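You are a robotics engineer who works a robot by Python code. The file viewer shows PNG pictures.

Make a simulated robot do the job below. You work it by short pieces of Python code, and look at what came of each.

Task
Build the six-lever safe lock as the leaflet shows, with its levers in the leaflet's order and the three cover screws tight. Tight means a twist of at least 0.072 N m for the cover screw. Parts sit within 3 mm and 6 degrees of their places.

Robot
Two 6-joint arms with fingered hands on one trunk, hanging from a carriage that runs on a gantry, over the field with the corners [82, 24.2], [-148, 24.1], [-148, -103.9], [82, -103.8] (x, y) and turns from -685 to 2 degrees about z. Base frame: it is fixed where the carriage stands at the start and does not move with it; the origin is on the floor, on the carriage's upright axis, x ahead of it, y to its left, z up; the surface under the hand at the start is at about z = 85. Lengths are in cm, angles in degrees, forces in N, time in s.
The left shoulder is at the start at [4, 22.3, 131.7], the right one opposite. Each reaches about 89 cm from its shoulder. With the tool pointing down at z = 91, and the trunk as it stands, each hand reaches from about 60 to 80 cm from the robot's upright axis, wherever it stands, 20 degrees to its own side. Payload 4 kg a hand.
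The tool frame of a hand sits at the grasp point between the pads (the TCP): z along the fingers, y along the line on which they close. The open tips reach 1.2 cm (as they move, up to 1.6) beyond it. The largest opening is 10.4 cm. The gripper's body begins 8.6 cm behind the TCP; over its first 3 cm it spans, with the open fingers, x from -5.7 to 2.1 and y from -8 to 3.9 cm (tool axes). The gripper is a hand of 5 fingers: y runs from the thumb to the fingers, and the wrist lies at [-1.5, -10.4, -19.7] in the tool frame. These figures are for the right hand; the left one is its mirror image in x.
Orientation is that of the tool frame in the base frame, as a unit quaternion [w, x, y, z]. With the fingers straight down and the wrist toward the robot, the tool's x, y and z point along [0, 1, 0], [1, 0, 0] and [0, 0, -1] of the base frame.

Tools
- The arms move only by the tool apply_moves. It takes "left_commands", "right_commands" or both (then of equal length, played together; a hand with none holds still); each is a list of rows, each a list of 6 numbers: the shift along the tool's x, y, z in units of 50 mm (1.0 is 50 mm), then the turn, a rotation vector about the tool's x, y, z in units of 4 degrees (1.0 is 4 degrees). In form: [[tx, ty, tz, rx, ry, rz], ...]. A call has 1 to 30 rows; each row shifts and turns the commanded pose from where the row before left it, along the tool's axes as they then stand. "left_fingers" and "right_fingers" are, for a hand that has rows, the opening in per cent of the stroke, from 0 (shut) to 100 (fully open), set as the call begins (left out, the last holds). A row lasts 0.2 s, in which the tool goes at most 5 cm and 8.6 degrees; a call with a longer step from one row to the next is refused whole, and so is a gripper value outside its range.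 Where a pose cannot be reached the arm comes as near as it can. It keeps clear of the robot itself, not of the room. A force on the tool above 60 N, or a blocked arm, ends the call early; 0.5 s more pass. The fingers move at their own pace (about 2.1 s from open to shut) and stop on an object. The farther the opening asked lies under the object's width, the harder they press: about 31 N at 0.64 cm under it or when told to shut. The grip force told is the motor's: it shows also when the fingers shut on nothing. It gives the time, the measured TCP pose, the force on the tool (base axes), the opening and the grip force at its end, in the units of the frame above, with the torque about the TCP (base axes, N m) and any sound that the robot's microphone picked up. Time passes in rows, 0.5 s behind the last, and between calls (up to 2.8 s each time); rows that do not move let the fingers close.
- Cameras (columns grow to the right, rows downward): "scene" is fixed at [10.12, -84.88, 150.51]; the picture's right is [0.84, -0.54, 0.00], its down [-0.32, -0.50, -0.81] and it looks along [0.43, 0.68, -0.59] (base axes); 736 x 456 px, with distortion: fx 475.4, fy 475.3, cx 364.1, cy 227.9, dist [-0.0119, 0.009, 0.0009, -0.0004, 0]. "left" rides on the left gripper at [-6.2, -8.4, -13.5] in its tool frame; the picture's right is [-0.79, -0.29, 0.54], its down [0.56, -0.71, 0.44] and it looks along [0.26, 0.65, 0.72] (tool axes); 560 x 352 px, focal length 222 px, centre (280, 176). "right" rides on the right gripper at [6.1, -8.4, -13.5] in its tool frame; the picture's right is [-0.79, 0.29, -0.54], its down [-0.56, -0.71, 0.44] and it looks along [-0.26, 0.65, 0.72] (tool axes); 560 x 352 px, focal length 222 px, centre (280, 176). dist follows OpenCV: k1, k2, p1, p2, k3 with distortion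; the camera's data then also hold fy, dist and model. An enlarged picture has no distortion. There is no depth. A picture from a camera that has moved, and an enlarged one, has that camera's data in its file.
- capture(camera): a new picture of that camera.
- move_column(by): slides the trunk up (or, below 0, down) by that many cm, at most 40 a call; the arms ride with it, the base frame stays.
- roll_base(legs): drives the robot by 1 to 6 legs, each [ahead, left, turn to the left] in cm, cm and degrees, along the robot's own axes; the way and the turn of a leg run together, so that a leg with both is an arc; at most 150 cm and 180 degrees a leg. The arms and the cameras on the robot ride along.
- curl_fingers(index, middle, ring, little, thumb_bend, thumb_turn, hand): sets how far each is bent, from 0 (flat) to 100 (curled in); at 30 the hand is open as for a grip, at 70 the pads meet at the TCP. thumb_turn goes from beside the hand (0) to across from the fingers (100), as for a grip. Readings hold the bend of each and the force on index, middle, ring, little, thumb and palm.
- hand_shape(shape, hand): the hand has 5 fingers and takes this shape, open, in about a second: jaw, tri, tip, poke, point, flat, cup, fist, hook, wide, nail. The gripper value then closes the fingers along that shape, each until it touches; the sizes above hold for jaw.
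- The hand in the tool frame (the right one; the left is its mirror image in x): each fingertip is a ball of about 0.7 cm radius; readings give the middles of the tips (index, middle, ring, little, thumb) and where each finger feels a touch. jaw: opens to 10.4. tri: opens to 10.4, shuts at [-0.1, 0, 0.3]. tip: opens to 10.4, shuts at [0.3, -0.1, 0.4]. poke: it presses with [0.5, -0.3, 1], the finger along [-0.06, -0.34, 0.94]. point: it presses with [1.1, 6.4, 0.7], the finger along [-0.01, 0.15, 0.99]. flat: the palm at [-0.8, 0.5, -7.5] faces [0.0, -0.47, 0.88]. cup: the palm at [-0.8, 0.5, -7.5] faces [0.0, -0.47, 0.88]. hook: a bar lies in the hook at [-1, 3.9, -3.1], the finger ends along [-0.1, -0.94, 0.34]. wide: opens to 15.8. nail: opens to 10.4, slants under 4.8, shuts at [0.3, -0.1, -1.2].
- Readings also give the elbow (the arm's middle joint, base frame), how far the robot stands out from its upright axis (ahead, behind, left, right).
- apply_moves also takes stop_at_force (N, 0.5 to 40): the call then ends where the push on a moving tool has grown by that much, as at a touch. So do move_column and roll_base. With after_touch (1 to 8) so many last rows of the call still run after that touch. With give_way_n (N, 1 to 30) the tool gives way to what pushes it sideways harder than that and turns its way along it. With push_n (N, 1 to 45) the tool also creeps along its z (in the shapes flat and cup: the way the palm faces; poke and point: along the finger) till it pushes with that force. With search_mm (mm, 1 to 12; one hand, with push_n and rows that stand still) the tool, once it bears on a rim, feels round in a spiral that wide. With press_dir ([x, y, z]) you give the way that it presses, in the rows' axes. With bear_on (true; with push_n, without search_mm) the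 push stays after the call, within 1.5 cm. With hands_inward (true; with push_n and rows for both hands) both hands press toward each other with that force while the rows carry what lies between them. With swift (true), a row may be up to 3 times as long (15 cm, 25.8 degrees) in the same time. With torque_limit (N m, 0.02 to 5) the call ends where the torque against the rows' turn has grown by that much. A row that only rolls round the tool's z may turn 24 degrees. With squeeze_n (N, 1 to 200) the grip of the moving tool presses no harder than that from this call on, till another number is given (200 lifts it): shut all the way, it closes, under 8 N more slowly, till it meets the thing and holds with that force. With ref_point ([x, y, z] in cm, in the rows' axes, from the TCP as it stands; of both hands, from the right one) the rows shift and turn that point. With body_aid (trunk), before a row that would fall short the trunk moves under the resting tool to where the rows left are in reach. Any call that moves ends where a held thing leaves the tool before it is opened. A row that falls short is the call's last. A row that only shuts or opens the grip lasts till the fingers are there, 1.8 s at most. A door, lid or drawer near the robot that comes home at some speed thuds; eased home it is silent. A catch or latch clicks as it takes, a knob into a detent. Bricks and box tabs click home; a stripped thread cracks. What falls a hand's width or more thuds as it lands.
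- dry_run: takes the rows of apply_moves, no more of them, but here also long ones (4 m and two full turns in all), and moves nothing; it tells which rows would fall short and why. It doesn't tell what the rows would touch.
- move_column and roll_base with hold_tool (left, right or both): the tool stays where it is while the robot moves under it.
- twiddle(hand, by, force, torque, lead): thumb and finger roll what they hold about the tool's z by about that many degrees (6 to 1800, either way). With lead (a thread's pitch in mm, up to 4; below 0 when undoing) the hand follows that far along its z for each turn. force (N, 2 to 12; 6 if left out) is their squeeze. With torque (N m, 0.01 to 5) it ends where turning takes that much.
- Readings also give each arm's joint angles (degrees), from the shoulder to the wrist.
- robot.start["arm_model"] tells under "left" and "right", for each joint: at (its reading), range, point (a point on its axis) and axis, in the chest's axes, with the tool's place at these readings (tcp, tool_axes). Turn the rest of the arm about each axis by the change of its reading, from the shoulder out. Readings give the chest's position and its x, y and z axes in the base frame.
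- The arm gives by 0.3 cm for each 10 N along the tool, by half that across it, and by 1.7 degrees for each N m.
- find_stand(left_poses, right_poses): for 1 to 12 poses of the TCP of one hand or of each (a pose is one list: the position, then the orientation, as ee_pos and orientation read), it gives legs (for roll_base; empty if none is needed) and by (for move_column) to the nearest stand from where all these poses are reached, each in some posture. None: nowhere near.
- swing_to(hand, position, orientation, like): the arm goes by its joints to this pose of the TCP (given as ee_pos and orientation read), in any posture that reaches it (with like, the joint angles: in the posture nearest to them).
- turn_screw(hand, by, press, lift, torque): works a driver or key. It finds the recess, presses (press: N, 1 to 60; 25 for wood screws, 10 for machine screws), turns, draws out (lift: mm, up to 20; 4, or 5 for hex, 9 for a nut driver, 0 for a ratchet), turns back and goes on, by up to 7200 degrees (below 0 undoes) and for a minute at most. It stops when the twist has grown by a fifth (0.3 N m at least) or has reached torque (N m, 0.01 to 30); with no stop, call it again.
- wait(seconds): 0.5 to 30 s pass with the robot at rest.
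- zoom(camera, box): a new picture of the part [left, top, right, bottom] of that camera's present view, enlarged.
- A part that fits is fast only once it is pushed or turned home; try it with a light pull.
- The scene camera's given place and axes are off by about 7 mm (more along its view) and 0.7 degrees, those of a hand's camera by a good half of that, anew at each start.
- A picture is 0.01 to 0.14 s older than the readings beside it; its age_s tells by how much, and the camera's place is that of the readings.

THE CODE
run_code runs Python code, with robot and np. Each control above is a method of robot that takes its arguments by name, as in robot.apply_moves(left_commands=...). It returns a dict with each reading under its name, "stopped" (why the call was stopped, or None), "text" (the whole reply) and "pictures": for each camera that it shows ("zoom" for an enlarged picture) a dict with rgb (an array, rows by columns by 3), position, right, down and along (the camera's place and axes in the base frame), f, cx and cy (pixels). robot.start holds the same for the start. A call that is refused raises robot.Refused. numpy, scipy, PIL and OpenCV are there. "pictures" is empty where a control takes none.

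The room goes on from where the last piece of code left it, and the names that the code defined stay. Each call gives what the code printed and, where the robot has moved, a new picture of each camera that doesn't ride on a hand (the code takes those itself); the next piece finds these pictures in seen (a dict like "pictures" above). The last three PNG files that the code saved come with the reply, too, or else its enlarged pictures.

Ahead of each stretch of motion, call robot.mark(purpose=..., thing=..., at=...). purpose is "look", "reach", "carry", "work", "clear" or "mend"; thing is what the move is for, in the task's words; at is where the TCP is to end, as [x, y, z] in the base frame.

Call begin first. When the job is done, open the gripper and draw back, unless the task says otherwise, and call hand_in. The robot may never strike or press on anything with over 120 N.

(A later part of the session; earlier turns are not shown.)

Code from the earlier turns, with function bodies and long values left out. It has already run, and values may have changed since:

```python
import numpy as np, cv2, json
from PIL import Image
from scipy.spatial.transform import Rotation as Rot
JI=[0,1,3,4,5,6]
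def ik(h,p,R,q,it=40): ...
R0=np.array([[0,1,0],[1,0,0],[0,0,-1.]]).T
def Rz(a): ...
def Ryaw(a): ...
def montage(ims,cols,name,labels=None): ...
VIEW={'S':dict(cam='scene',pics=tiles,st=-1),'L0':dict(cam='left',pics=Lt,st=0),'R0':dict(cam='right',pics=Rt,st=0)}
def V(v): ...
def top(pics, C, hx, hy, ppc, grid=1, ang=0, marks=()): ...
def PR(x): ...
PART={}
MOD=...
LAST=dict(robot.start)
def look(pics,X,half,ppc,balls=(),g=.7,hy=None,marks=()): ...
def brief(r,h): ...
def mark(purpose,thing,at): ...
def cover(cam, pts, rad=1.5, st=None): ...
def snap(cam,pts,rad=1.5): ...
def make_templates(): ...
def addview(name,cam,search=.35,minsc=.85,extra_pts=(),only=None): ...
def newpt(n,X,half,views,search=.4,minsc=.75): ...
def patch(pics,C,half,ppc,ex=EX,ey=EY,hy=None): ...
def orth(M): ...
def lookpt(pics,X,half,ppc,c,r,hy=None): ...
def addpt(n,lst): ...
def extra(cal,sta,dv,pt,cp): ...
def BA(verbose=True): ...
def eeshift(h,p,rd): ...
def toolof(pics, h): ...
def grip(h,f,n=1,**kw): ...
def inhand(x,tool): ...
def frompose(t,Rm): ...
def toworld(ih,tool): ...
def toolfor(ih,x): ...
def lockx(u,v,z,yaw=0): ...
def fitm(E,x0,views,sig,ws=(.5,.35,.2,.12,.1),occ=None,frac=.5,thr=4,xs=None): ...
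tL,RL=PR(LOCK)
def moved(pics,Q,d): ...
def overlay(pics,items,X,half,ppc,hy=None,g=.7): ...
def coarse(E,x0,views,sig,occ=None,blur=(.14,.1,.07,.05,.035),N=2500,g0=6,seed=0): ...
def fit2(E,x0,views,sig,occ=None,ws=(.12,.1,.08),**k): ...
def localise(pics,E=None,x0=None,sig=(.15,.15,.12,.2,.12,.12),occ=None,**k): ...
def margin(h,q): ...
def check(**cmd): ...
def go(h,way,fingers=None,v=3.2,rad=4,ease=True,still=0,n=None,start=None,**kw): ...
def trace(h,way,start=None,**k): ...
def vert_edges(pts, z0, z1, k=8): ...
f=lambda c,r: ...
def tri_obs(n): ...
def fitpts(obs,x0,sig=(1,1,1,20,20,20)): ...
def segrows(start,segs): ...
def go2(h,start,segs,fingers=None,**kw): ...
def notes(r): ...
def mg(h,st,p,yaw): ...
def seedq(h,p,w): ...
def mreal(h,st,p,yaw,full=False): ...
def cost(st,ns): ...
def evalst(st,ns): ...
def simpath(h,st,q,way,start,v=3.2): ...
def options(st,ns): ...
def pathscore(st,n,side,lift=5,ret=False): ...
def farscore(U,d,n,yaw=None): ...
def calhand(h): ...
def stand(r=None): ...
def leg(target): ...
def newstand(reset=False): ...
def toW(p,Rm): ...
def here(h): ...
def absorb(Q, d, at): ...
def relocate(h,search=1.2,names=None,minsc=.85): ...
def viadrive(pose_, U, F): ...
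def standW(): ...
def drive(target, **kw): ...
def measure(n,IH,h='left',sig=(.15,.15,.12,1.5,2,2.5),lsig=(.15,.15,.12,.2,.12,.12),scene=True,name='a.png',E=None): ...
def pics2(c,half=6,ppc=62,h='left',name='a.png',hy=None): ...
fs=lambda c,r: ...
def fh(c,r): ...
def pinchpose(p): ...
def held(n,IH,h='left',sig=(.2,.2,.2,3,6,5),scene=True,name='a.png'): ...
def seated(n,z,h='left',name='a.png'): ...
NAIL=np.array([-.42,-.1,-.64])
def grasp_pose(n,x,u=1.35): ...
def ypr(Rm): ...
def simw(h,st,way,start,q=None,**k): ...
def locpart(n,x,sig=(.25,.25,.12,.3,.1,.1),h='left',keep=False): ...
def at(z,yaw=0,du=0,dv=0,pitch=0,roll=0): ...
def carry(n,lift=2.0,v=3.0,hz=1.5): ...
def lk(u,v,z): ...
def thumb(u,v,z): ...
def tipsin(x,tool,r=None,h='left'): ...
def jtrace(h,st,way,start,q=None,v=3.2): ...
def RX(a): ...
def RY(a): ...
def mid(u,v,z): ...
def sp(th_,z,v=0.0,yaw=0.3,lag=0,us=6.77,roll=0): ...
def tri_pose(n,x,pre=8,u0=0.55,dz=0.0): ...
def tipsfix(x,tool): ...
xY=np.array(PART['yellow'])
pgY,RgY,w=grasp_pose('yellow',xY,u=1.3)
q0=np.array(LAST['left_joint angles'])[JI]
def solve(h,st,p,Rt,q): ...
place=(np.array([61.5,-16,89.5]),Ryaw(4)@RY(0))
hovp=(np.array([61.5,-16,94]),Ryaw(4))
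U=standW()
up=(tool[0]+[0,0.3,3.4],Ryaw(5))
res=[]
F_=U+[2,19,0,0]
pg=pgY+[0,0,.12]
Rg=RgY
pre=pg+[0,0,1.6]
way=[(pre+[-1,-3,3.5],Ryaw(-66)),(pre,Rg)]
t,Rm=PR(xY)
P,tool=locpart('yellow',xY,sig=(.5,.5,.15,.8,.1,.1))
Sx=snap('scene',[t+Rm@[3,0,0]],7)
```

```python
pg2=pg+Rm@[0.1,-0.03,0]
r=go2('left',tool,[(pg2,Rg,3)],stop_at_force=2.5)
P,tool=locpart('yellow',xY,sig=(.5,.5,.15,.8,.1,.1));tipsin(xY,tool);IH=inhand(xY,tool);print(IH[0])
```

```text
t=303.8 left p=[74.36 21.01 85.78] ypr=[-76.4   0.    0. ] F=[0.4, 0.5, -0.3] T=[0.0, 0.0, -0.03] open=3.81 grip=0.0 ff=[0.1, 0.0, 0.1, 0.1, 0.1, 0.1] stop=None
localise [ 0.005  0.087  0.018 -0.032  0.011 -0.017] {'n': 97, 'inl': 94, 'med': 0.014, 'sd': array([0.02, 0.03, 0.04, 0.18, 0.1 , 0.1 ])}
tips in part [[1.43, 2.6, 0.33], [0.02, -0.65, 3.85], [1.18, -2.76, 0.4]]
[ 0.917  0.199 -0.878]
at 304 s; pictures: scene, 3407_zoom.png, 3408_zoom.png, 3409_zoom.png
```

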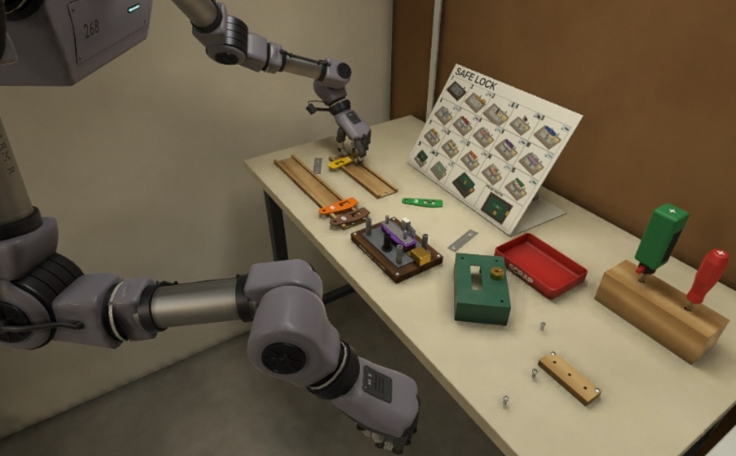

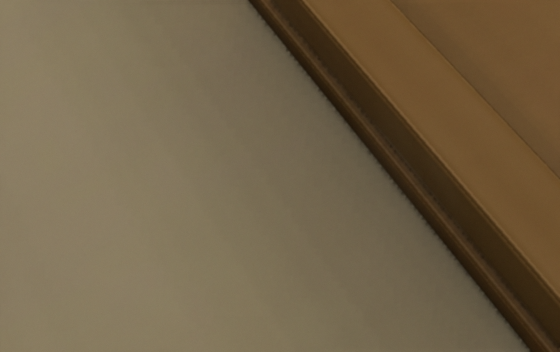

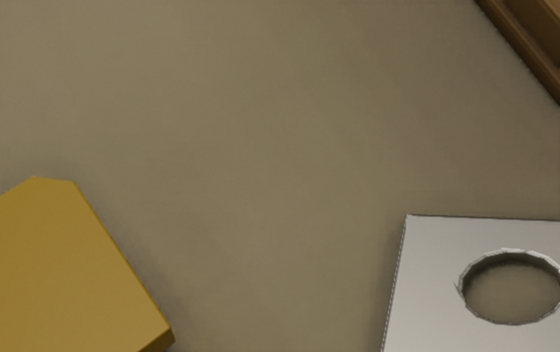

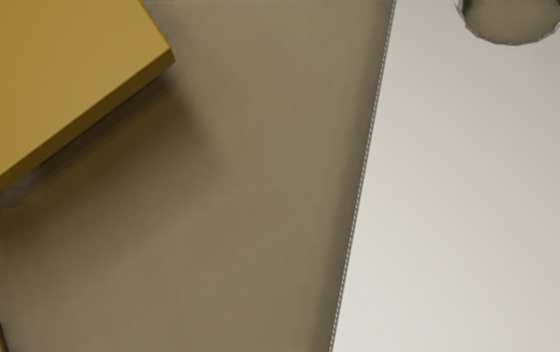

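```python
r=grip('left',0,n=2,squeeze_n=6)
x,IH,tool=held('yellow',IH,sig=(.25,.25,.12,3,2,3),name='b.png',scene=False);tipsin(x,tool)
if -1.05<IH[0][2]<-.7 and r['left_opening']>1.8:
    mark('carry','yellow lever 2',at(3.3)[0])
    x1=x.copy();x1[:3]+=[0,0,0.7];x1[4]=-2
    x2=x.copy();x2[:3]+=[0,0,2.6];x2[4]=-7
    r=go2('left',tool,[tool+(1,),toolfor(IH,x1)+(1,),toolfor(IH,x2)+(3,)],fingers=0,squeeze_n=8.5)
    x,I2,tool=held('yellow',IH,sig=(.2,.2,.2,3,8,5),scene=False);tipsin(x,tool)
```

```text
t=305.5 left p=[74.34 20.98 85.82] ypr=[-76.4   0.    0. ] F=[-0.5, -1.5, 3.7] T=[0.02, 0.03, 0.03] open=2.08 grip=4.6 ff=[5.3, 0.0, 0.0, 0.0, 4.9, 0.0] stop=None
tips [[-0.71, 1.51, -1.16], [1.0, -0.41, -5.33], [2.6, -0.69, -6.16], [4.2, -0.98, -6.58], [0.07, -2.12, -1.22]]
world [  75.39   21.3    86.59 -171.81    0.03   -1.15] {'n': 94, 'inl': 87, 'med': 0.01, 'sd': array([0.02, 0.03, 0.04, 0.51, 0.75, 0.76])}
in hand [ 0.939 -0.088 -0.843] [] [-95.5   0.   -1.3]
tips in part [[1.49, 1.74, 0.36], [-0.03, -0.43, 4.48], [1.06, -1.95, 0.33]]
t=307.0 left p=[74.24 21.12 88.4 ] ypr=[-76.6   1.1  -7.1] F=[-0.7, -0.4, 0.5] T=[0.0, -0.03, -0.01] open=1.89 grip=8.4 ff=[8.0, 0.0, 0.0, 0.1, 8.2, 0.1] stop=None
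world [  75.27   21.21   89.22 -173.63    0.76   -1.49] {'n': 93, 'inl': 90, 'med': 0.009, 'sd': array([0.02, 0.03, 0.05, 0.54, 0.86, 0.78])}
in hand [ 0.896 -0.03  -0.89 ] [] [-97.3   7.8  -1.4]
tips in part [[1.36, 1.65, 0.49], [-0.73, -0.36, 4.97], [1.09, -1.88, 0.42]]
at 307 s; pictures: scene, b.png, a.png
```

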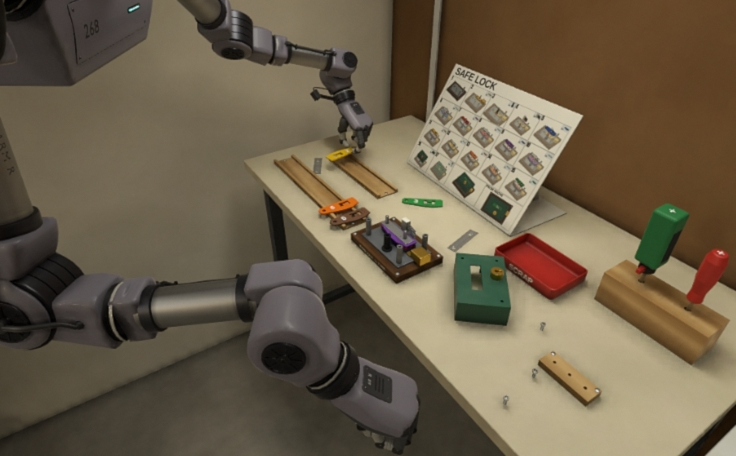

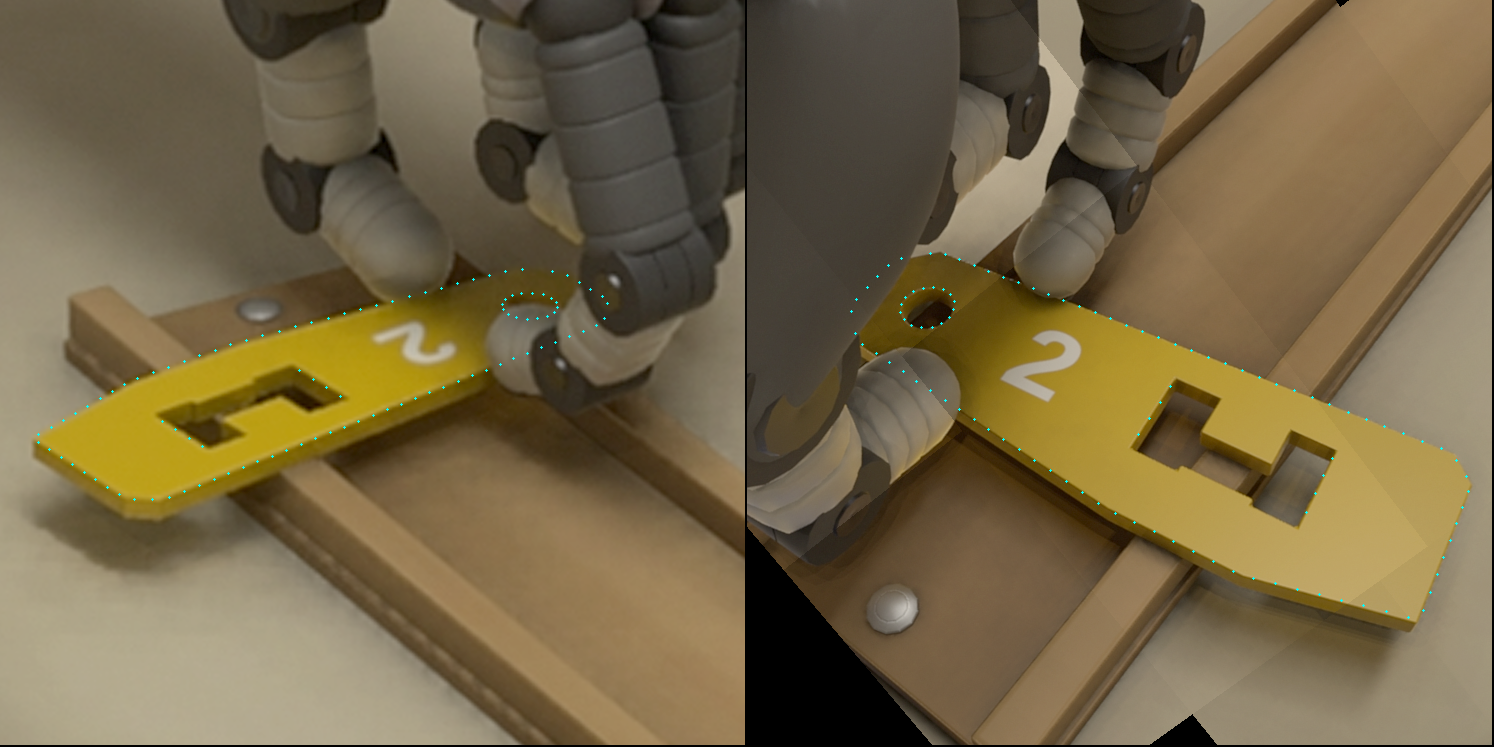

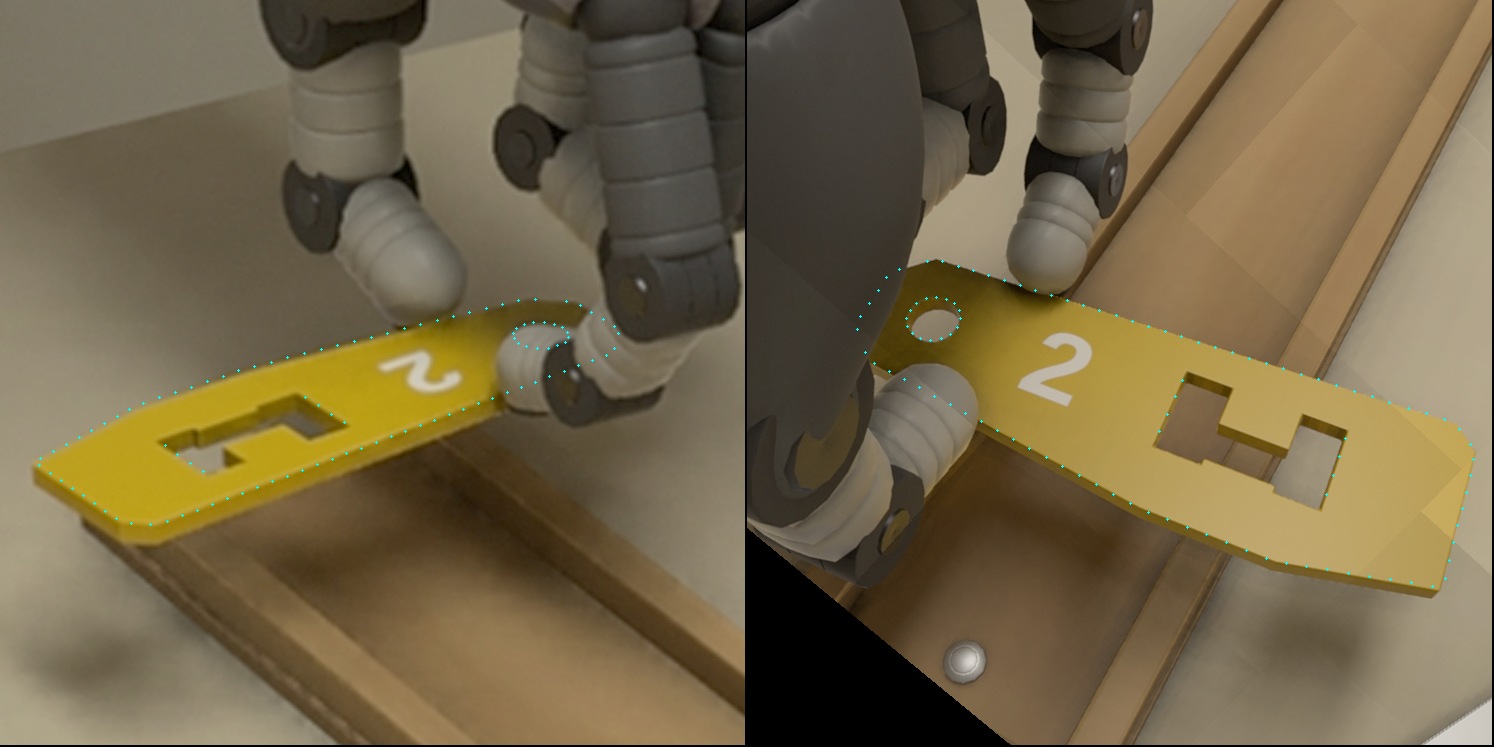

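```python
IH=I2
r=drive(U[:3]);brief(r,'left')
x,I2,tool=held('yellow',IH,sig=(.2,.2,.2,3,5,5),scene=False,name='b.png')
if r['left_opening']>1.6:
    IH=I2;r=carry('yellow',hz=1.3)
    x,tool,P,Sx=measure('yellow',IH,sig=(.25,.25,.2,2,4,4),lsig=(.4,.4,.12,.5,.12,.12))
    I2=inhand(x,tool);print(I2[0],Rot.from_matrix(R0@I2[1]).as_euler('ZYX',degrees=True).round(1));tipsin(x,tool)
```

```text
drive [ 10.295 -23.615 -34.887 145.75 ] None []
t=308.9 left p=[72.12  2.17 88.61] ypr=[-76.6   1.1  -7.1] F=[0.2, 0.9, -0.5] T=[0.02, 0.0, 0.0] open=1.89 grip=8.6 ff=[8.1, 0.0, 0.0, 0.0, 8.2, 0.0] stop=None
world [  73.24    2.29   89.17 -173.56    0.64   -1.27] {'n': 94, 'inl': 89, 'med': 0.007, 'sd': array([0.02, 0.03, 0.06, 0.54, 0.87, 0.79])}
in hand [ 0.896 -0.024 -0.875] [] [-97.3   7.9  -1.2]
path (array([-18.,   8., 108., -16., -59.,  53.]), np.float64(17.6), 34, 19)
t=312.9 left p=[ 61.6  -15.85  92.5 ] ypr=[ 6.6 -0.3 -7.9] F=[-0.1, 0.0, -1.0] T=[0.02, 0.01, -0.01] open=1.8 grip=8.6 ff=[8.4, 0.1, 0.1, 0.0, 8.7, 0.0] stop=None

localise [ 0.036 -0.001 -0.185 -0.028  0.048  0.026] {'n': 230, 'inl': 187, 'med': 0.011, 'sd': array([0.01, 0.01, 0.02, 0.07, 0.1 , 0.1 ])}
hole [-0.08 -0.12  5.75] stump hole [6.69 0.09 5.65] ypr [1.8 0.9 0.8] {'n': 197, 'inl': 180, 'med': 0.009, 'sd': array([0.02, 0.01, 0.02, 0.17, 0.14, 0.32])}
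[ 0.867 -0.062 -0.752] [-95.4   8.9  -0.3]
tips in part [[1.35, 1.64, 0.62], [-0.91, -0.22, 5.06], [0.88, -1.91, 0.62]]
at 313 s; pictures: scene, b.png, a.png
```

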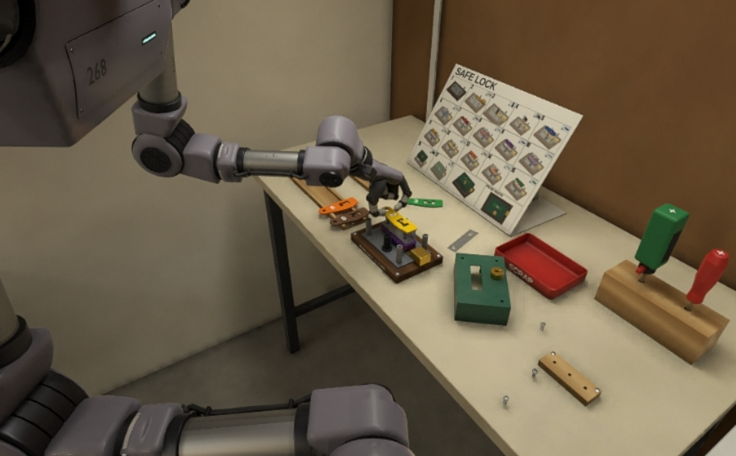

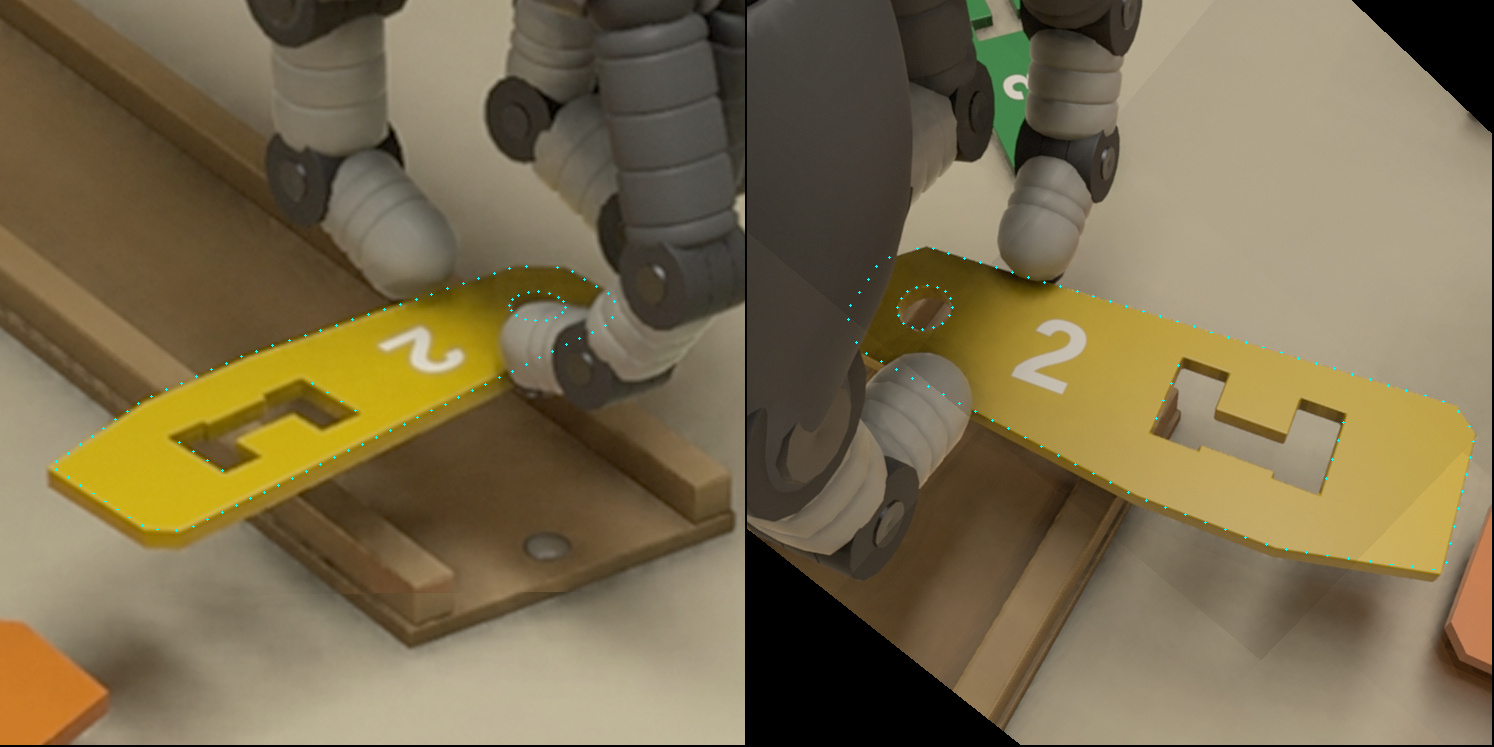

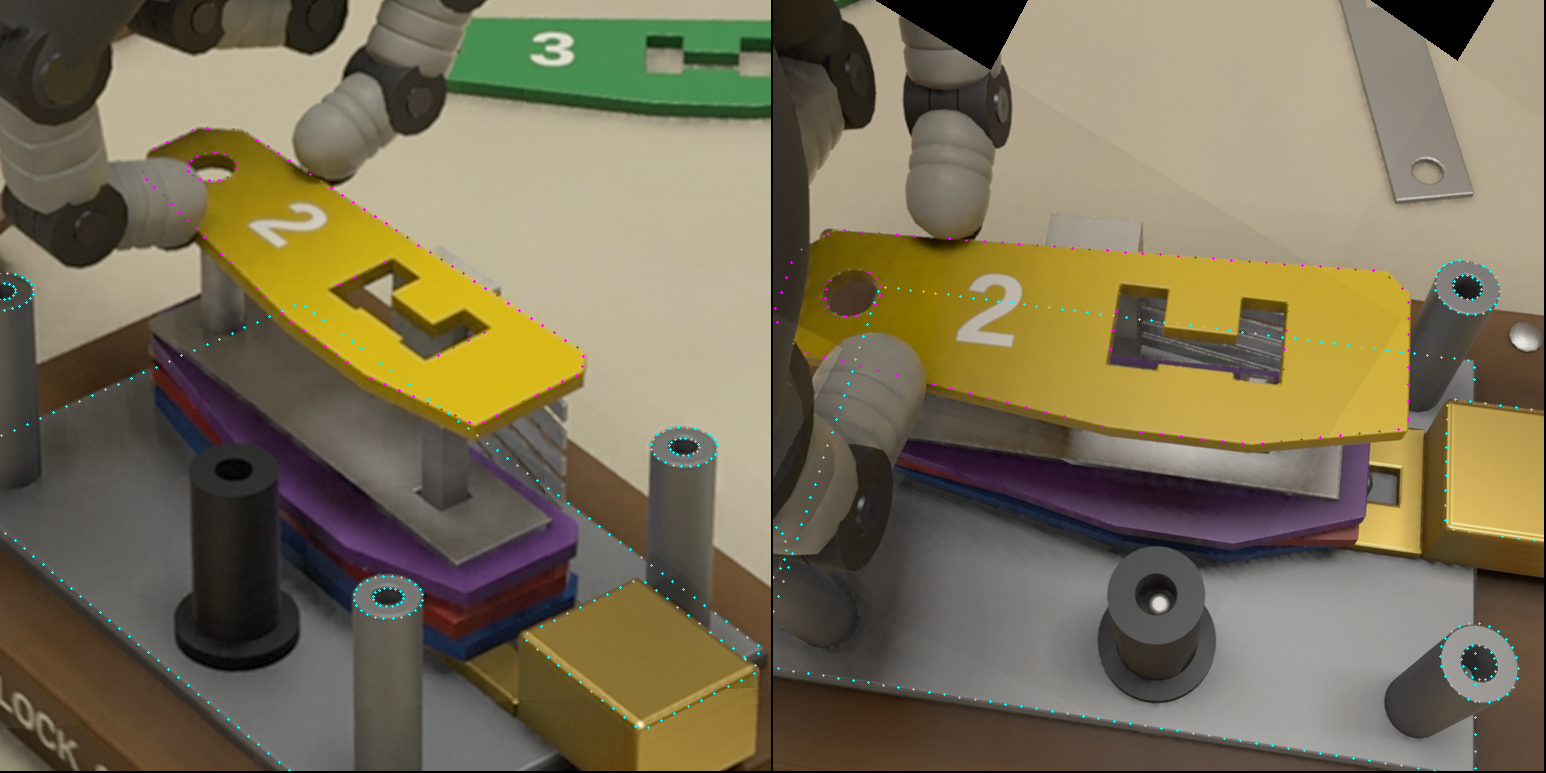

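```python
def put_lever(n,zend,yaw=-0.3):
    global IH,x,tool
    kw=dict(yaw=yaw,pitch=5,du=-0.01)
    r=go2('left',tool,[at(5.3,**kw)+(2,),at(4.65,**kw)+(2,)],stop_at_force=2.5)
    x,tool,P,Sx=measure(n,IH,sig=(.2,.2,.2,2,4,4),name='b.png');IH=inhand(x,tool);print(IH[0],Rot.from_matrix(R0@IH[1]).as_euler('ZYX',degrees=True).round(1))
    t,Rm=PR(x);sh=(t+Rm@[6.77,0,0]-tL)@RL;ho=(t-tL)@RL
    if sh[2]>4.3 or r['stopped']:print('not in the pocket');return False
    r=go2('left',tool,[at(4.1,du=.02,yaw=yaw,pitch=3)+(2,),at(zend,du=.02,yaw=yaw,pitch=0.5)+(2,)],stop_at_force=3)
    x,tool,P,Sx=measure(n,IH,sig=(.2,.2,.3,2,5,4));return True
IH=I2;ok=put_lever('yellow',3.25)
```

```text
t=314.1 left p=[ 61.66 -16.07  91.33] ypr=[ 4.9  0.4 -3.6] F=[-0.1, -0.6, -0.4] T=[-0.01, 0.01, -0.01] open=1.8 grip=8.6 ff=[8.3, 0.0, 0.0, 0.0, 8.7, 0.1] stop=None
localise [ 0.052 -0.063 -0.133 -0.057  0.024  0.002] {'n': 229, 'inl': 206, 'med': 0.012, 'sd': array([0.01, 0.01, 0.02, 0.07, 0.09, 0.1 ])}
hole [0.06 0.04 4.62] stump hole [6.8  0.04 4.03] ypr [0.  5.1 0.2] {'n': 195, 'inl': 181, 'med': 0.01, 'sd': array([0.02, 0.01, 0.02, 0.17, 0.16, 0.35])}
[ 0.872 -0.076 -0.768] [-95.3   8.9   0.1]
t=315.4 left p=[ 61.62 -16.06  90.1 ] ypr=[ 4.4  0.7 -8.2] F=[0.0, 0.5, -0.8] T=[0.03, 0.03, -0.01] open=1.81 grip=8.8 ff=[8.4, 0.0, 0.0, 0.0, 8.5, 0.0] stop=None
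localise [ 0.     0.039 -0.083  0.016  0.021  0.017] {'n': 253, 'inl': 209, 'med': 0.012, 'sd': array([0.01, 0.01, 0.02, 0.07, 0.09, 0.09])}
hole [ 0.01 -0.05  3.37] stump hole [ 6.78 -0.09  3.27] ypr [-0.3  0.8  0.3] {'n': 195, 'inl': 177, 'med': 0.01, 'sd': array([0.02, 0.01, 0.02, 0.17, 0.15, 0.33])}
at 315 s; pictures: scene, b.png, a.png
```

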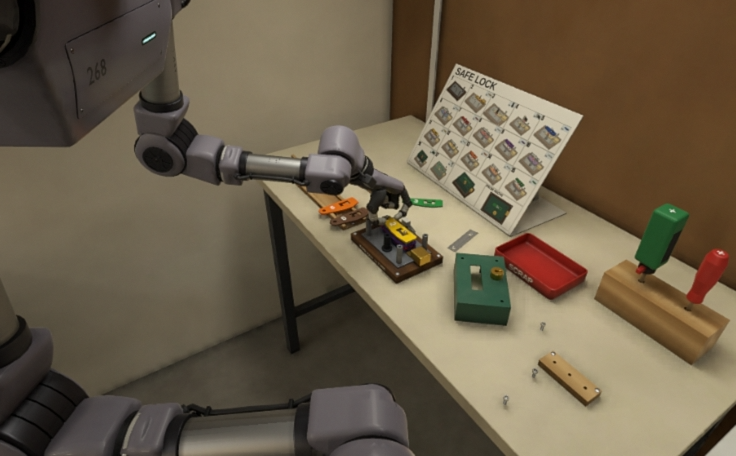

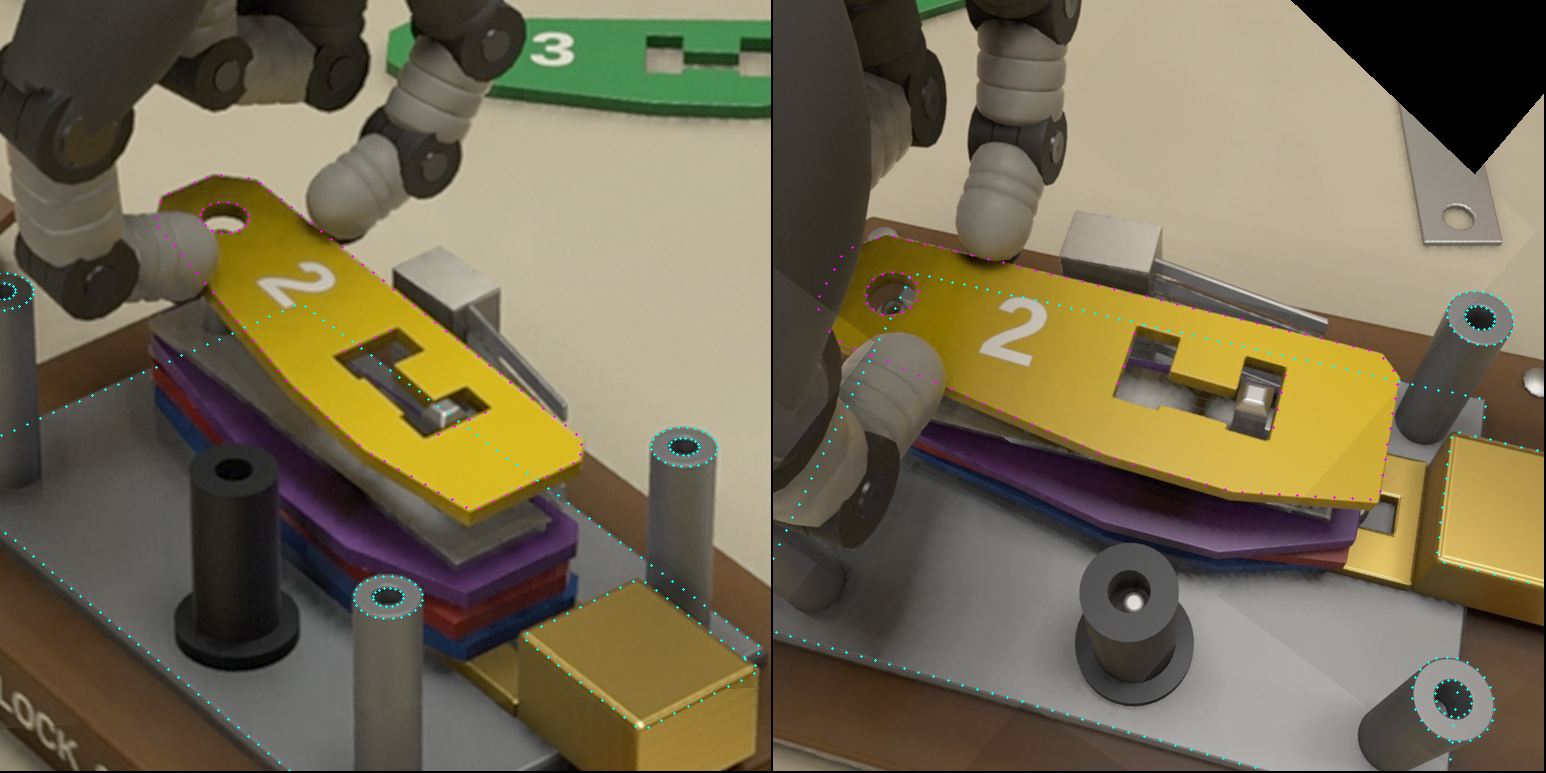

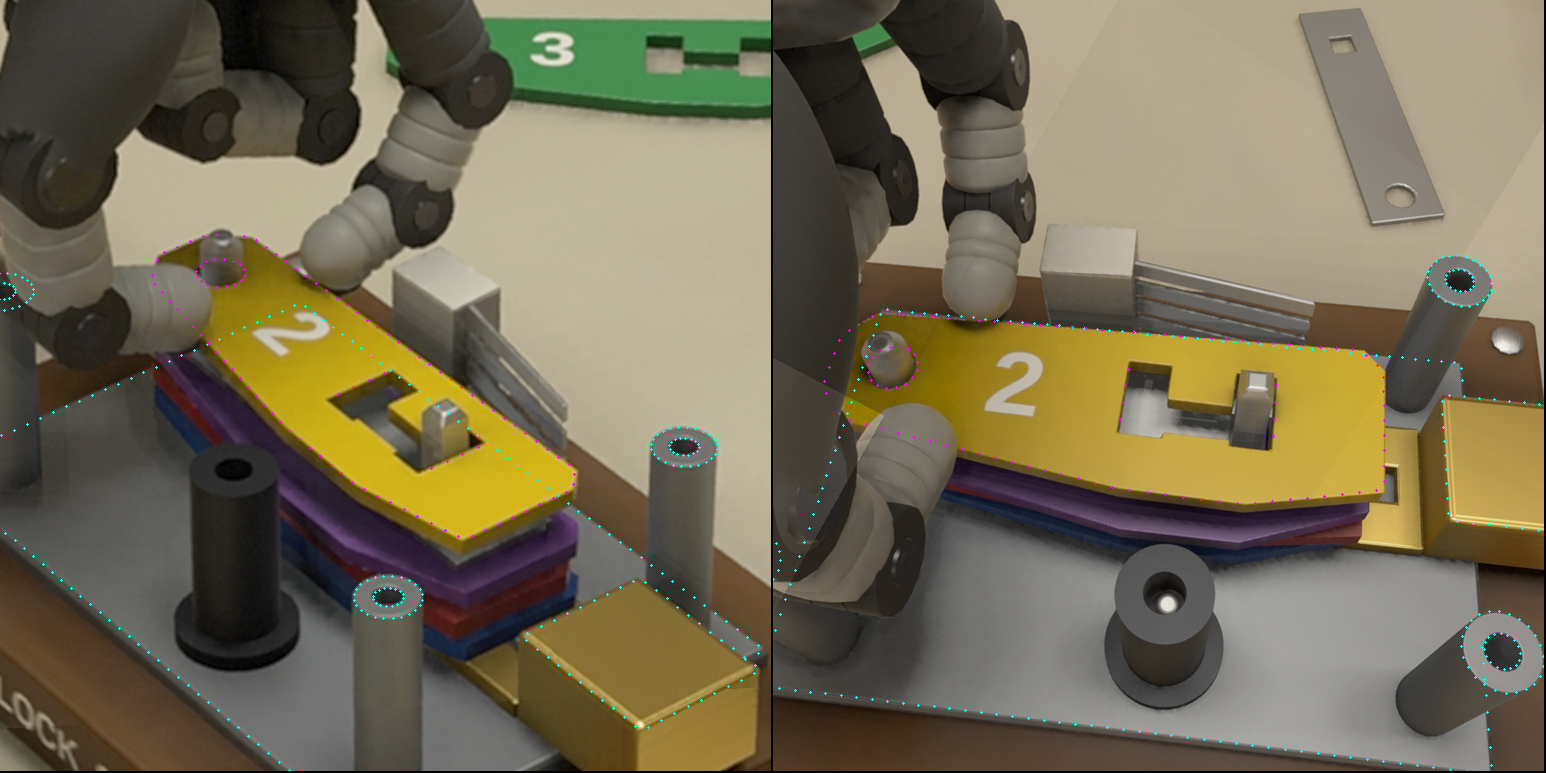

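```python
mark('clear','yellow lever 2',tool[0])
r=grip('left',33)
xs,tool=seated('yellow',2.69)
xB=np.array(PART['B']);t,Rm=PR(xB);Sx=snap('scene',[t+Rm@[3,0,0]],12)
montage([look(Sx,t+Rm@[3,0,0],11,33),top(V('L0'),np.array([67,26,85.05]),11,11,33)],2,'b.png')
```

```text
t=316.6 left p=[ 61.64 -16.08  90.07] ypr=[ 4.5  0.7 -8.2] F=[-0.3, -0.1, 0.3] T=[0.03, 0.0, -0.01] open=3.51 grip=0.1 ff=[0.1, 0.0, 0.0, 0.0, 0.0, 0.0] stop=None
tips [[-0.86, 2.24, -1.15], [0.94, -0.45, -4.75], [2.59, -0.72, -5.64], [4.2, -0.97, -6.29], [0.04, -2.62, -1.26]]
localise [ 0.012  0.033 -0.094  0.002  0.05  -0.016] {'n': 253, 'inl': 210, 'med': 0.013, 'sd': array([0.01, 0.01, 0.02, 0.07, 0.09, 0.09])}
want z 2.69 hole [-0.02  0.    2.66] stump hole [ 6.75 -0.14  2.6 ] ypr [-1.2  0.5 -0.1] {'n': 190, 'inl': 177, 'med': 0.008, 'sd': array([0.02, 0.01, 0.02, 0.17, 0.17, 0.33])}
at 317 s; pictures: scene, a.png, b.png
```

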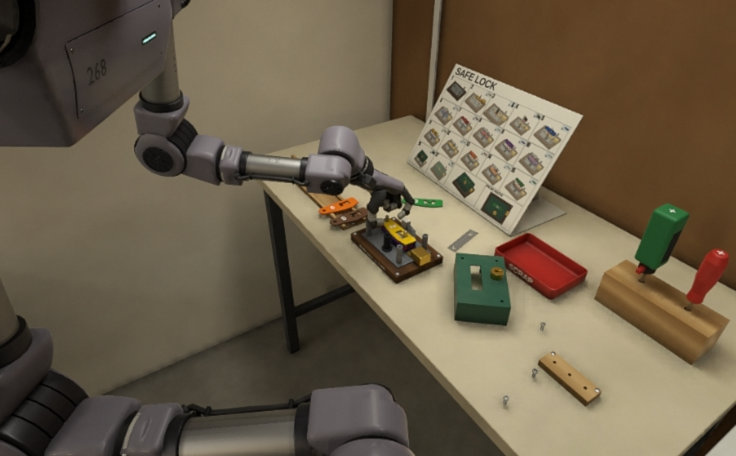

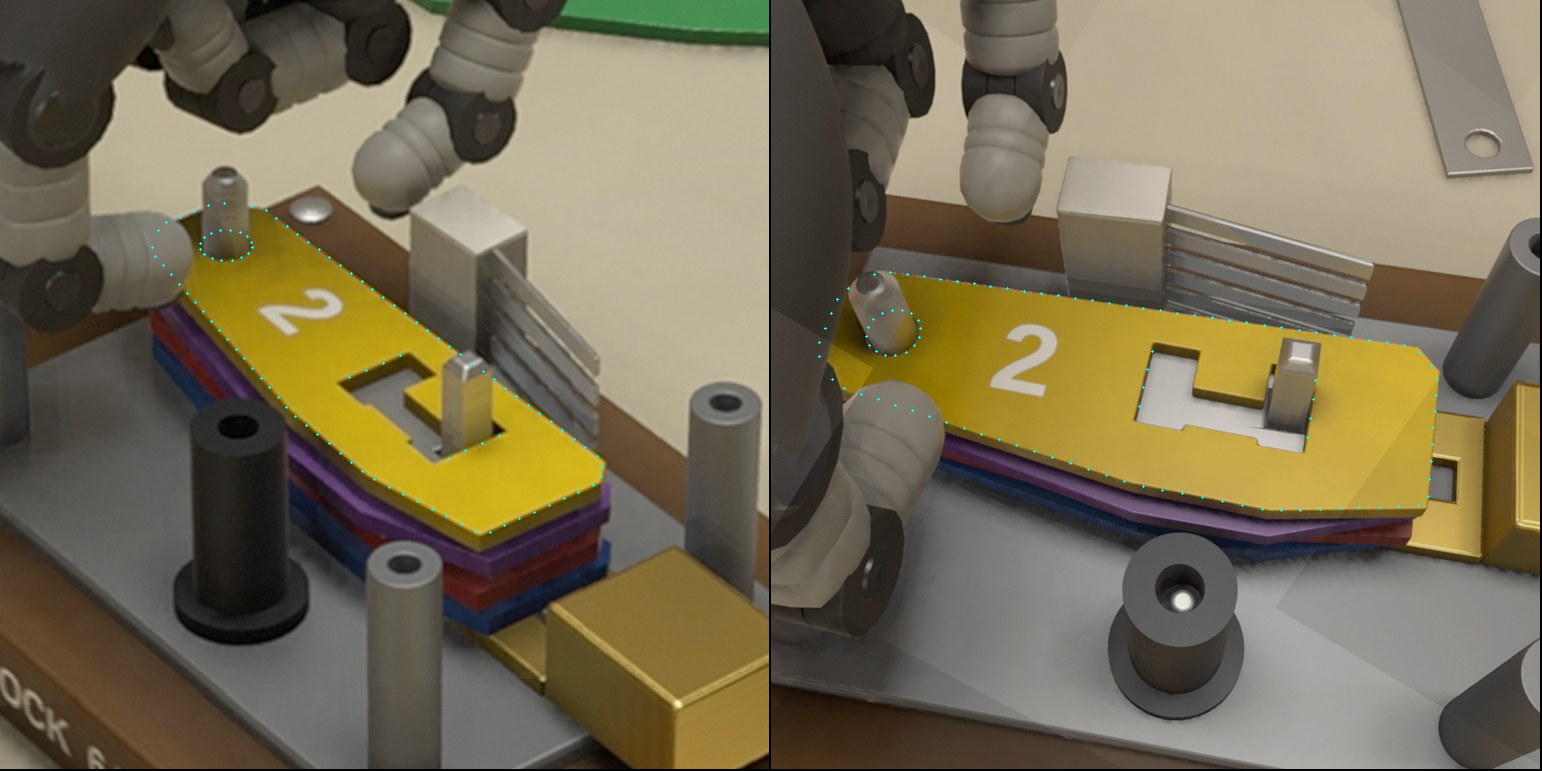

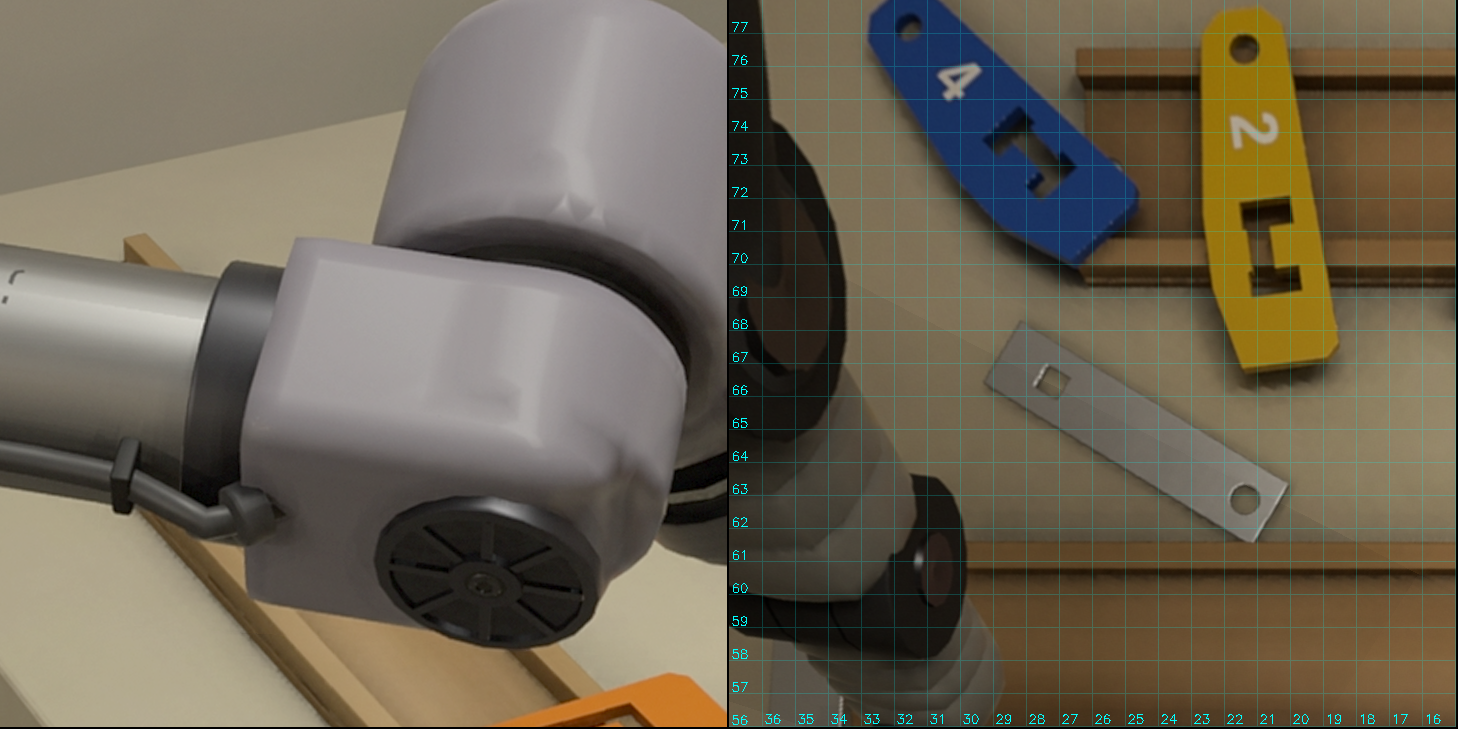

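```python
U=standW();q0=np.array(LAST['left_joint angles'])[JI];up=(tool[0]+[0,0.3,3.2],Ryaw(5));res=[]
c0=t+Rm@[3.83,0,0];d=np.array([1.4,4.8,0]);th=np.array([-0.04,-5.2,0.3])
for tw in(0,-25,-50):
  xe=xB.copy();xe[3]+=tw;xe[:3]=c0+d-PR(xe)[1]@[3.83,0,0];pg,Rg,w=grasp_pose('B',xe,u=4.0);yg=ypr(Rg)[0]
  for dx,dy in[(0,0),(0,10),(4,10),(0,19),(4,19),(8,19),(0,28),(4,28),(8,10),(8,0)]:
    F_=U+[dx,dy,0,0];s=viadrive(up,U,F_);q1,m1=solve('left',U,*up,q0)
    Rd=Ryaw(100)@RX(-3);Re=Rz(tw)@Rd;p1=c0+[0,0,.6]-Rd@th;p2=c0+d+[0,0,.6]-Re@th
    way=[(np.r_[64,(s[0][1]+29)/2,91],Ryaw(52)),(p1+[0,0,3],Rd),(p1,Rd),(p2,Re),(p2+[0,0,2],Re),(pg+[0,0,2],Rg),(pg,Rg)]
    q2,m2,s6,dj=simpath('left',F_,q1,way,s);print(tw,dx,dy,round(m2),round(s6),round(dj),q2.round().tolist())
```

```text
0 0 0 -9 67 20 [26.0, 41.0, 7.0, 23.0, -83.0, 140.0]
0 0 10 -9 68 17 [34.0, 37.0, 2.0, 18.0, -81.0, 150.0]
0 4 10 8 68 13 [9.0, 39.0, 40.0, 34.0, -96.0, 162.0]
0 0 19 7 68 15 [22.0, 32.0, 32.0, 23.0, -98.0, 165.0]
0 4 19 -9 68 9 [6.0, 34.0, 56.0, 33.0, -105.0, 172.0]
0 8 19 -9 68 9 [-5.0, 35.0, 70.0, 39.0, -106.0, 172.0]
0 0 28 -9 68 11 [22.0, 25.0, 41.0, 21.0, -104.0, 172.0]
0 4 28 -9 68 8 [10.0, 26.0, 60.0, 27.0, -110.0, 172.0]
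0 8 10 0 67 10 [-7.0, 42.0, 59.0, 43.0, -98.0, 172.0]
0 8 0 16 67 27 [12.0, 44.0, 18.0, 34.0, -82.0, 147.0]
-25 0 0 -9 50 15 [27.0, 40.0, 3.0, 13.0, -68.0, 127.0]
-25 0 10 18 66 12 [11.0, 36.0, 39.0, 17.0, -89.0, 143.0]
-25 4 10 18 67 9 [-3.0, 38.0, 58.0, 25.0, -94.0, 151.0]
-25 0 19 13 68 9 [11.0, 30.0, 51.0, 14.0, -99.0, 151.0]
-25 4 19 10 68 9 [0.0, 31.0, 65.0, 18.0, -103.0, 156.0]
-25 8 19 8 68 9 [-9.0, 31.0, 76.0, 21.0, -104.0, 161.0]
-25 0 28 7 68 8 [15.0, 22.0, 53.0, 7.0, -104.0, 156.0]
-25 4 28 3 68 8 [6.0, 21.0, 66.0, 9.0, -108.0, 159.0]
-25 8 10 15 67 9 [-14.0, 40.0, 70.0, 30.0, -95.0, 157.0]
-25 8 0 18 51 9 [-13.0, 45.0, 54.0, 35.0, -83.0, 146.0]
-50 0 0 19 31 12 [1.0, 42.0, 38.0, 16.0, -70.0, 122.0]
-50 0 10 18 48 9 [-3.0, 37.0, 57.0, 12.0, -84.0, 132.0]
-50 4 10 18 48 9 [-13.0, 38.0, 69.0, 15.0, -87.0, 137.0]
-50 0 19 15 60 9 [1.0, 29.0, 63.0, 4.0, -93.0, 135.0]
-50 4 19 13 62 9 [-8.0, 29.0, 74.0, 6.0, -96.0, 139.0]
-50 8 19 12 62 9 [-15.0, 28.0, 82.0, 6.0, -97.0, 143.0]
-50 0 28 9 68 8 [7.0, 19.0, 63.0, -5.0, -99.0, 137.0]
-50 4 28 7 68 8 [-0.0, 18.0, 73.0, -5.0, -102.0, 139.0]
-50 8 10 17 49 9 [-22.0, 38.0, 78.0, 17.0, -87.0, 143.0]
-50 8 0 18 31 8 [-26.0, 46.0, 67.0, 26.0, -74.0, 138.0]
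at 317 s; pictures: none, as the robot has not moved
```

```python
print(tool,up,xB,c0,d,th,Rd if 'Rd' in globals() else None, t, Rm)
Sx=snap('scene',[np.array([62,5,86]),np.array([62,25,86]),np.array([62,-20,86])],14)
Image.fromarray(top(Sx,np.array([64,8,85.2]),32,20,17,grid=5)).save('a.png')
Image.fromarray(robot.capture(camera='scene')['pictures']['scene']['rgb']).save('b.png')
print(NAIL)
print(LAST['text'])
```

```text
(array([ 61.621, -16.065,  90.107]), array([[-0.081,  0.997, -0.001],
       [ 0.986,  0.08 , -0.145],
       [-0.144, -0.012, -0.989]])) (array([ 61.621, -15.765,  93.307]), array([[-0.087,  0.996,  0.   ],
       [ 0.996,  0.087,  0.   ],
       [ 0.   ,  0.   , -1.   ]])) [62.813 21.337 85.228 58.705 -0.013  0.002] [64.802 24.61  85.229] [1.4 4.8 0. ] [-0.04 -5.2   0.3 ] [[-0.985 -0.173 -0.009]
 [-0.174  0.983  0.052]
 [ 0.     0.052 -0.999]] [62.813 21.337 85.228] [[ 0.519 -0.855 -0.   ]
 [ 0.855  0.519 -0.   ]
 [ 0.     0.     1.   ]]
[-0.42 -0.1  -0.64]
clock: 316.6
left_ee_pos: [61.64, -16.08, 90.07]
left_orientation: [0.048, 0.677, 0.733, -0.053]
left_ft_force: [-0.3, -0.1, 0.3]
left_mean force: [-0.1, 0.01, -0.26]
left_wrist_torque: [0.03, 0.0, -0.01]
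left_opening: 3.51
left_grip_force: 0.1
left_shape: nail
left_bend: [69.0, 93.0, 96.0, 97.0, 48.0, 100.0]
left_finger forces: [0.1, 0.0, 0.0, 0.0, 0.0, 0.0]
left_fingertips: [[-0.86, 2.24, -1.15], [0.94, -0.45, -4.75], [2.59, -0.72, -5.64], [4.2, -0.97, -6.29], [0.04, -2.62, -1.26]]
left_joint angles: [-18.1, 8.4, 0.0, 103.8, -14.0, -54.6, 52.0]
left_elbow: [22.56, 1.14, 112.54]
right_ee_pos: [28.99, -76.84, 93.61]
right_orientation: [-0.002, 0.888, 0.461, 0.002]
right_ft_force: [-0.3, -0.7, 1.0]
right_mean force: [0.11, -0.12, 0.0]
right_wrist_torque: [0.03, -0.02, 0.03]
right_opening: 2.29
right_grip_force: 0.1
right_shape: tip
right_bend: [61.0, 93.0, 95.0, 96.0, 61.0, 100.0]
right_finger forces: [0.0, 0.0, 0.1, 0.1, 0.0, 0.0]
right_fingertips: [[0.63, 1.78, 0.37], [-1.04, -0.36, -4.82], [-2.6, -0.74, -5.48], [-4.26, -1.04, -6.16], [0.03, -1.96, 0.34]]
right_joint angles: [-4.5, 11.3, 0.0, 102.6, 9.9, -61.1, 3.1]
right_elbow: [-2.97, -49.86, 111.69]
left joints allow a turn about the tool's z of: [170.0, -100.0]
trunk travel left (down, up): [-63.1, 16.9]
robot x, y, heading: [10.03, -23.72, -34.7]
stands out: [50.4, 9.4, 42.9, 39.3]
chest position: [10.22, -23.53, 145.75]
chest axes: [[0.8202, -0.5721, 0.0], [0.5721, 0.8202, 0.0], [0.0, 0.0, 1.0]]
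at 317 s; pictures: a.png, b.png
```

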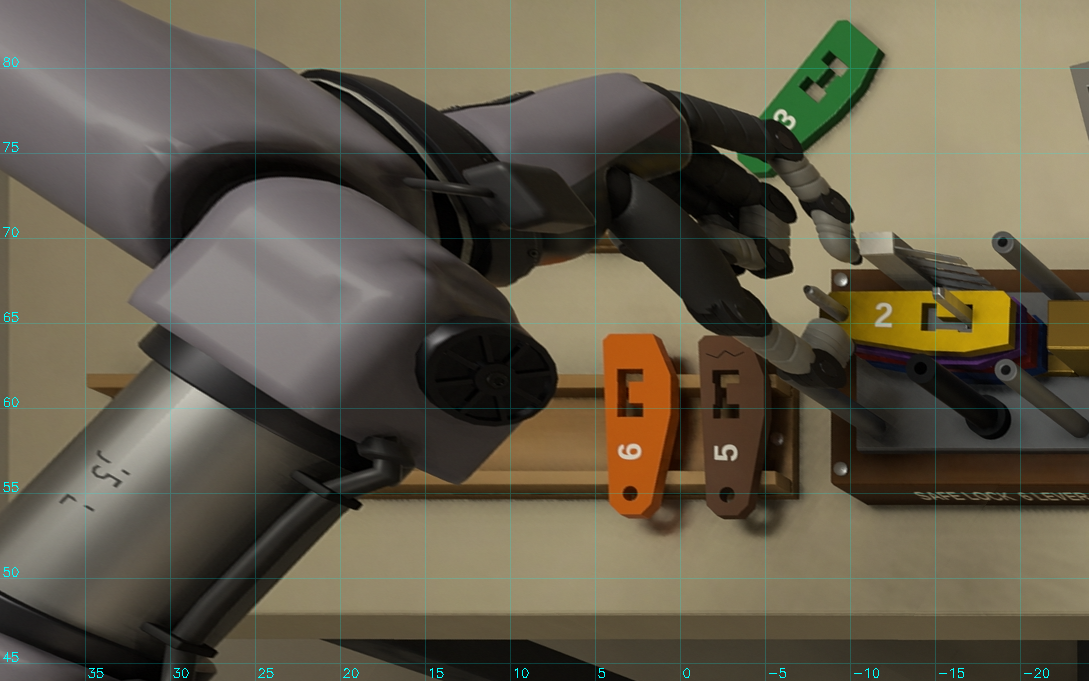

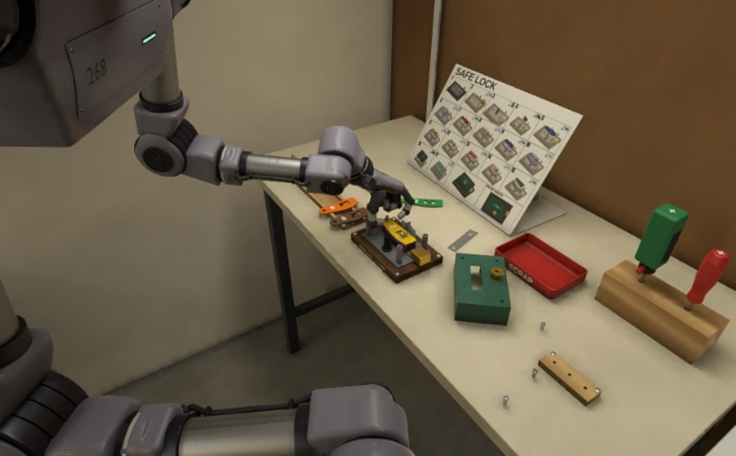

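```python
ims=[top(V(v),np.array([66,26,85.2]),12,12,22,grid=2) for v in ('S','L0','L1')]
montage(ims,2,'a.png')
print(list(VIEW.keys()))
print(MOD['B'][:,:2].min(0),MOD['B'][:,:2].max(0))
```

```text
['S', 'L0', 'R0', 'R1', 'R2', 'L1']
[-0.88 -1.07] [8.53 1.07]
at 317 s; pictures: a.png
```

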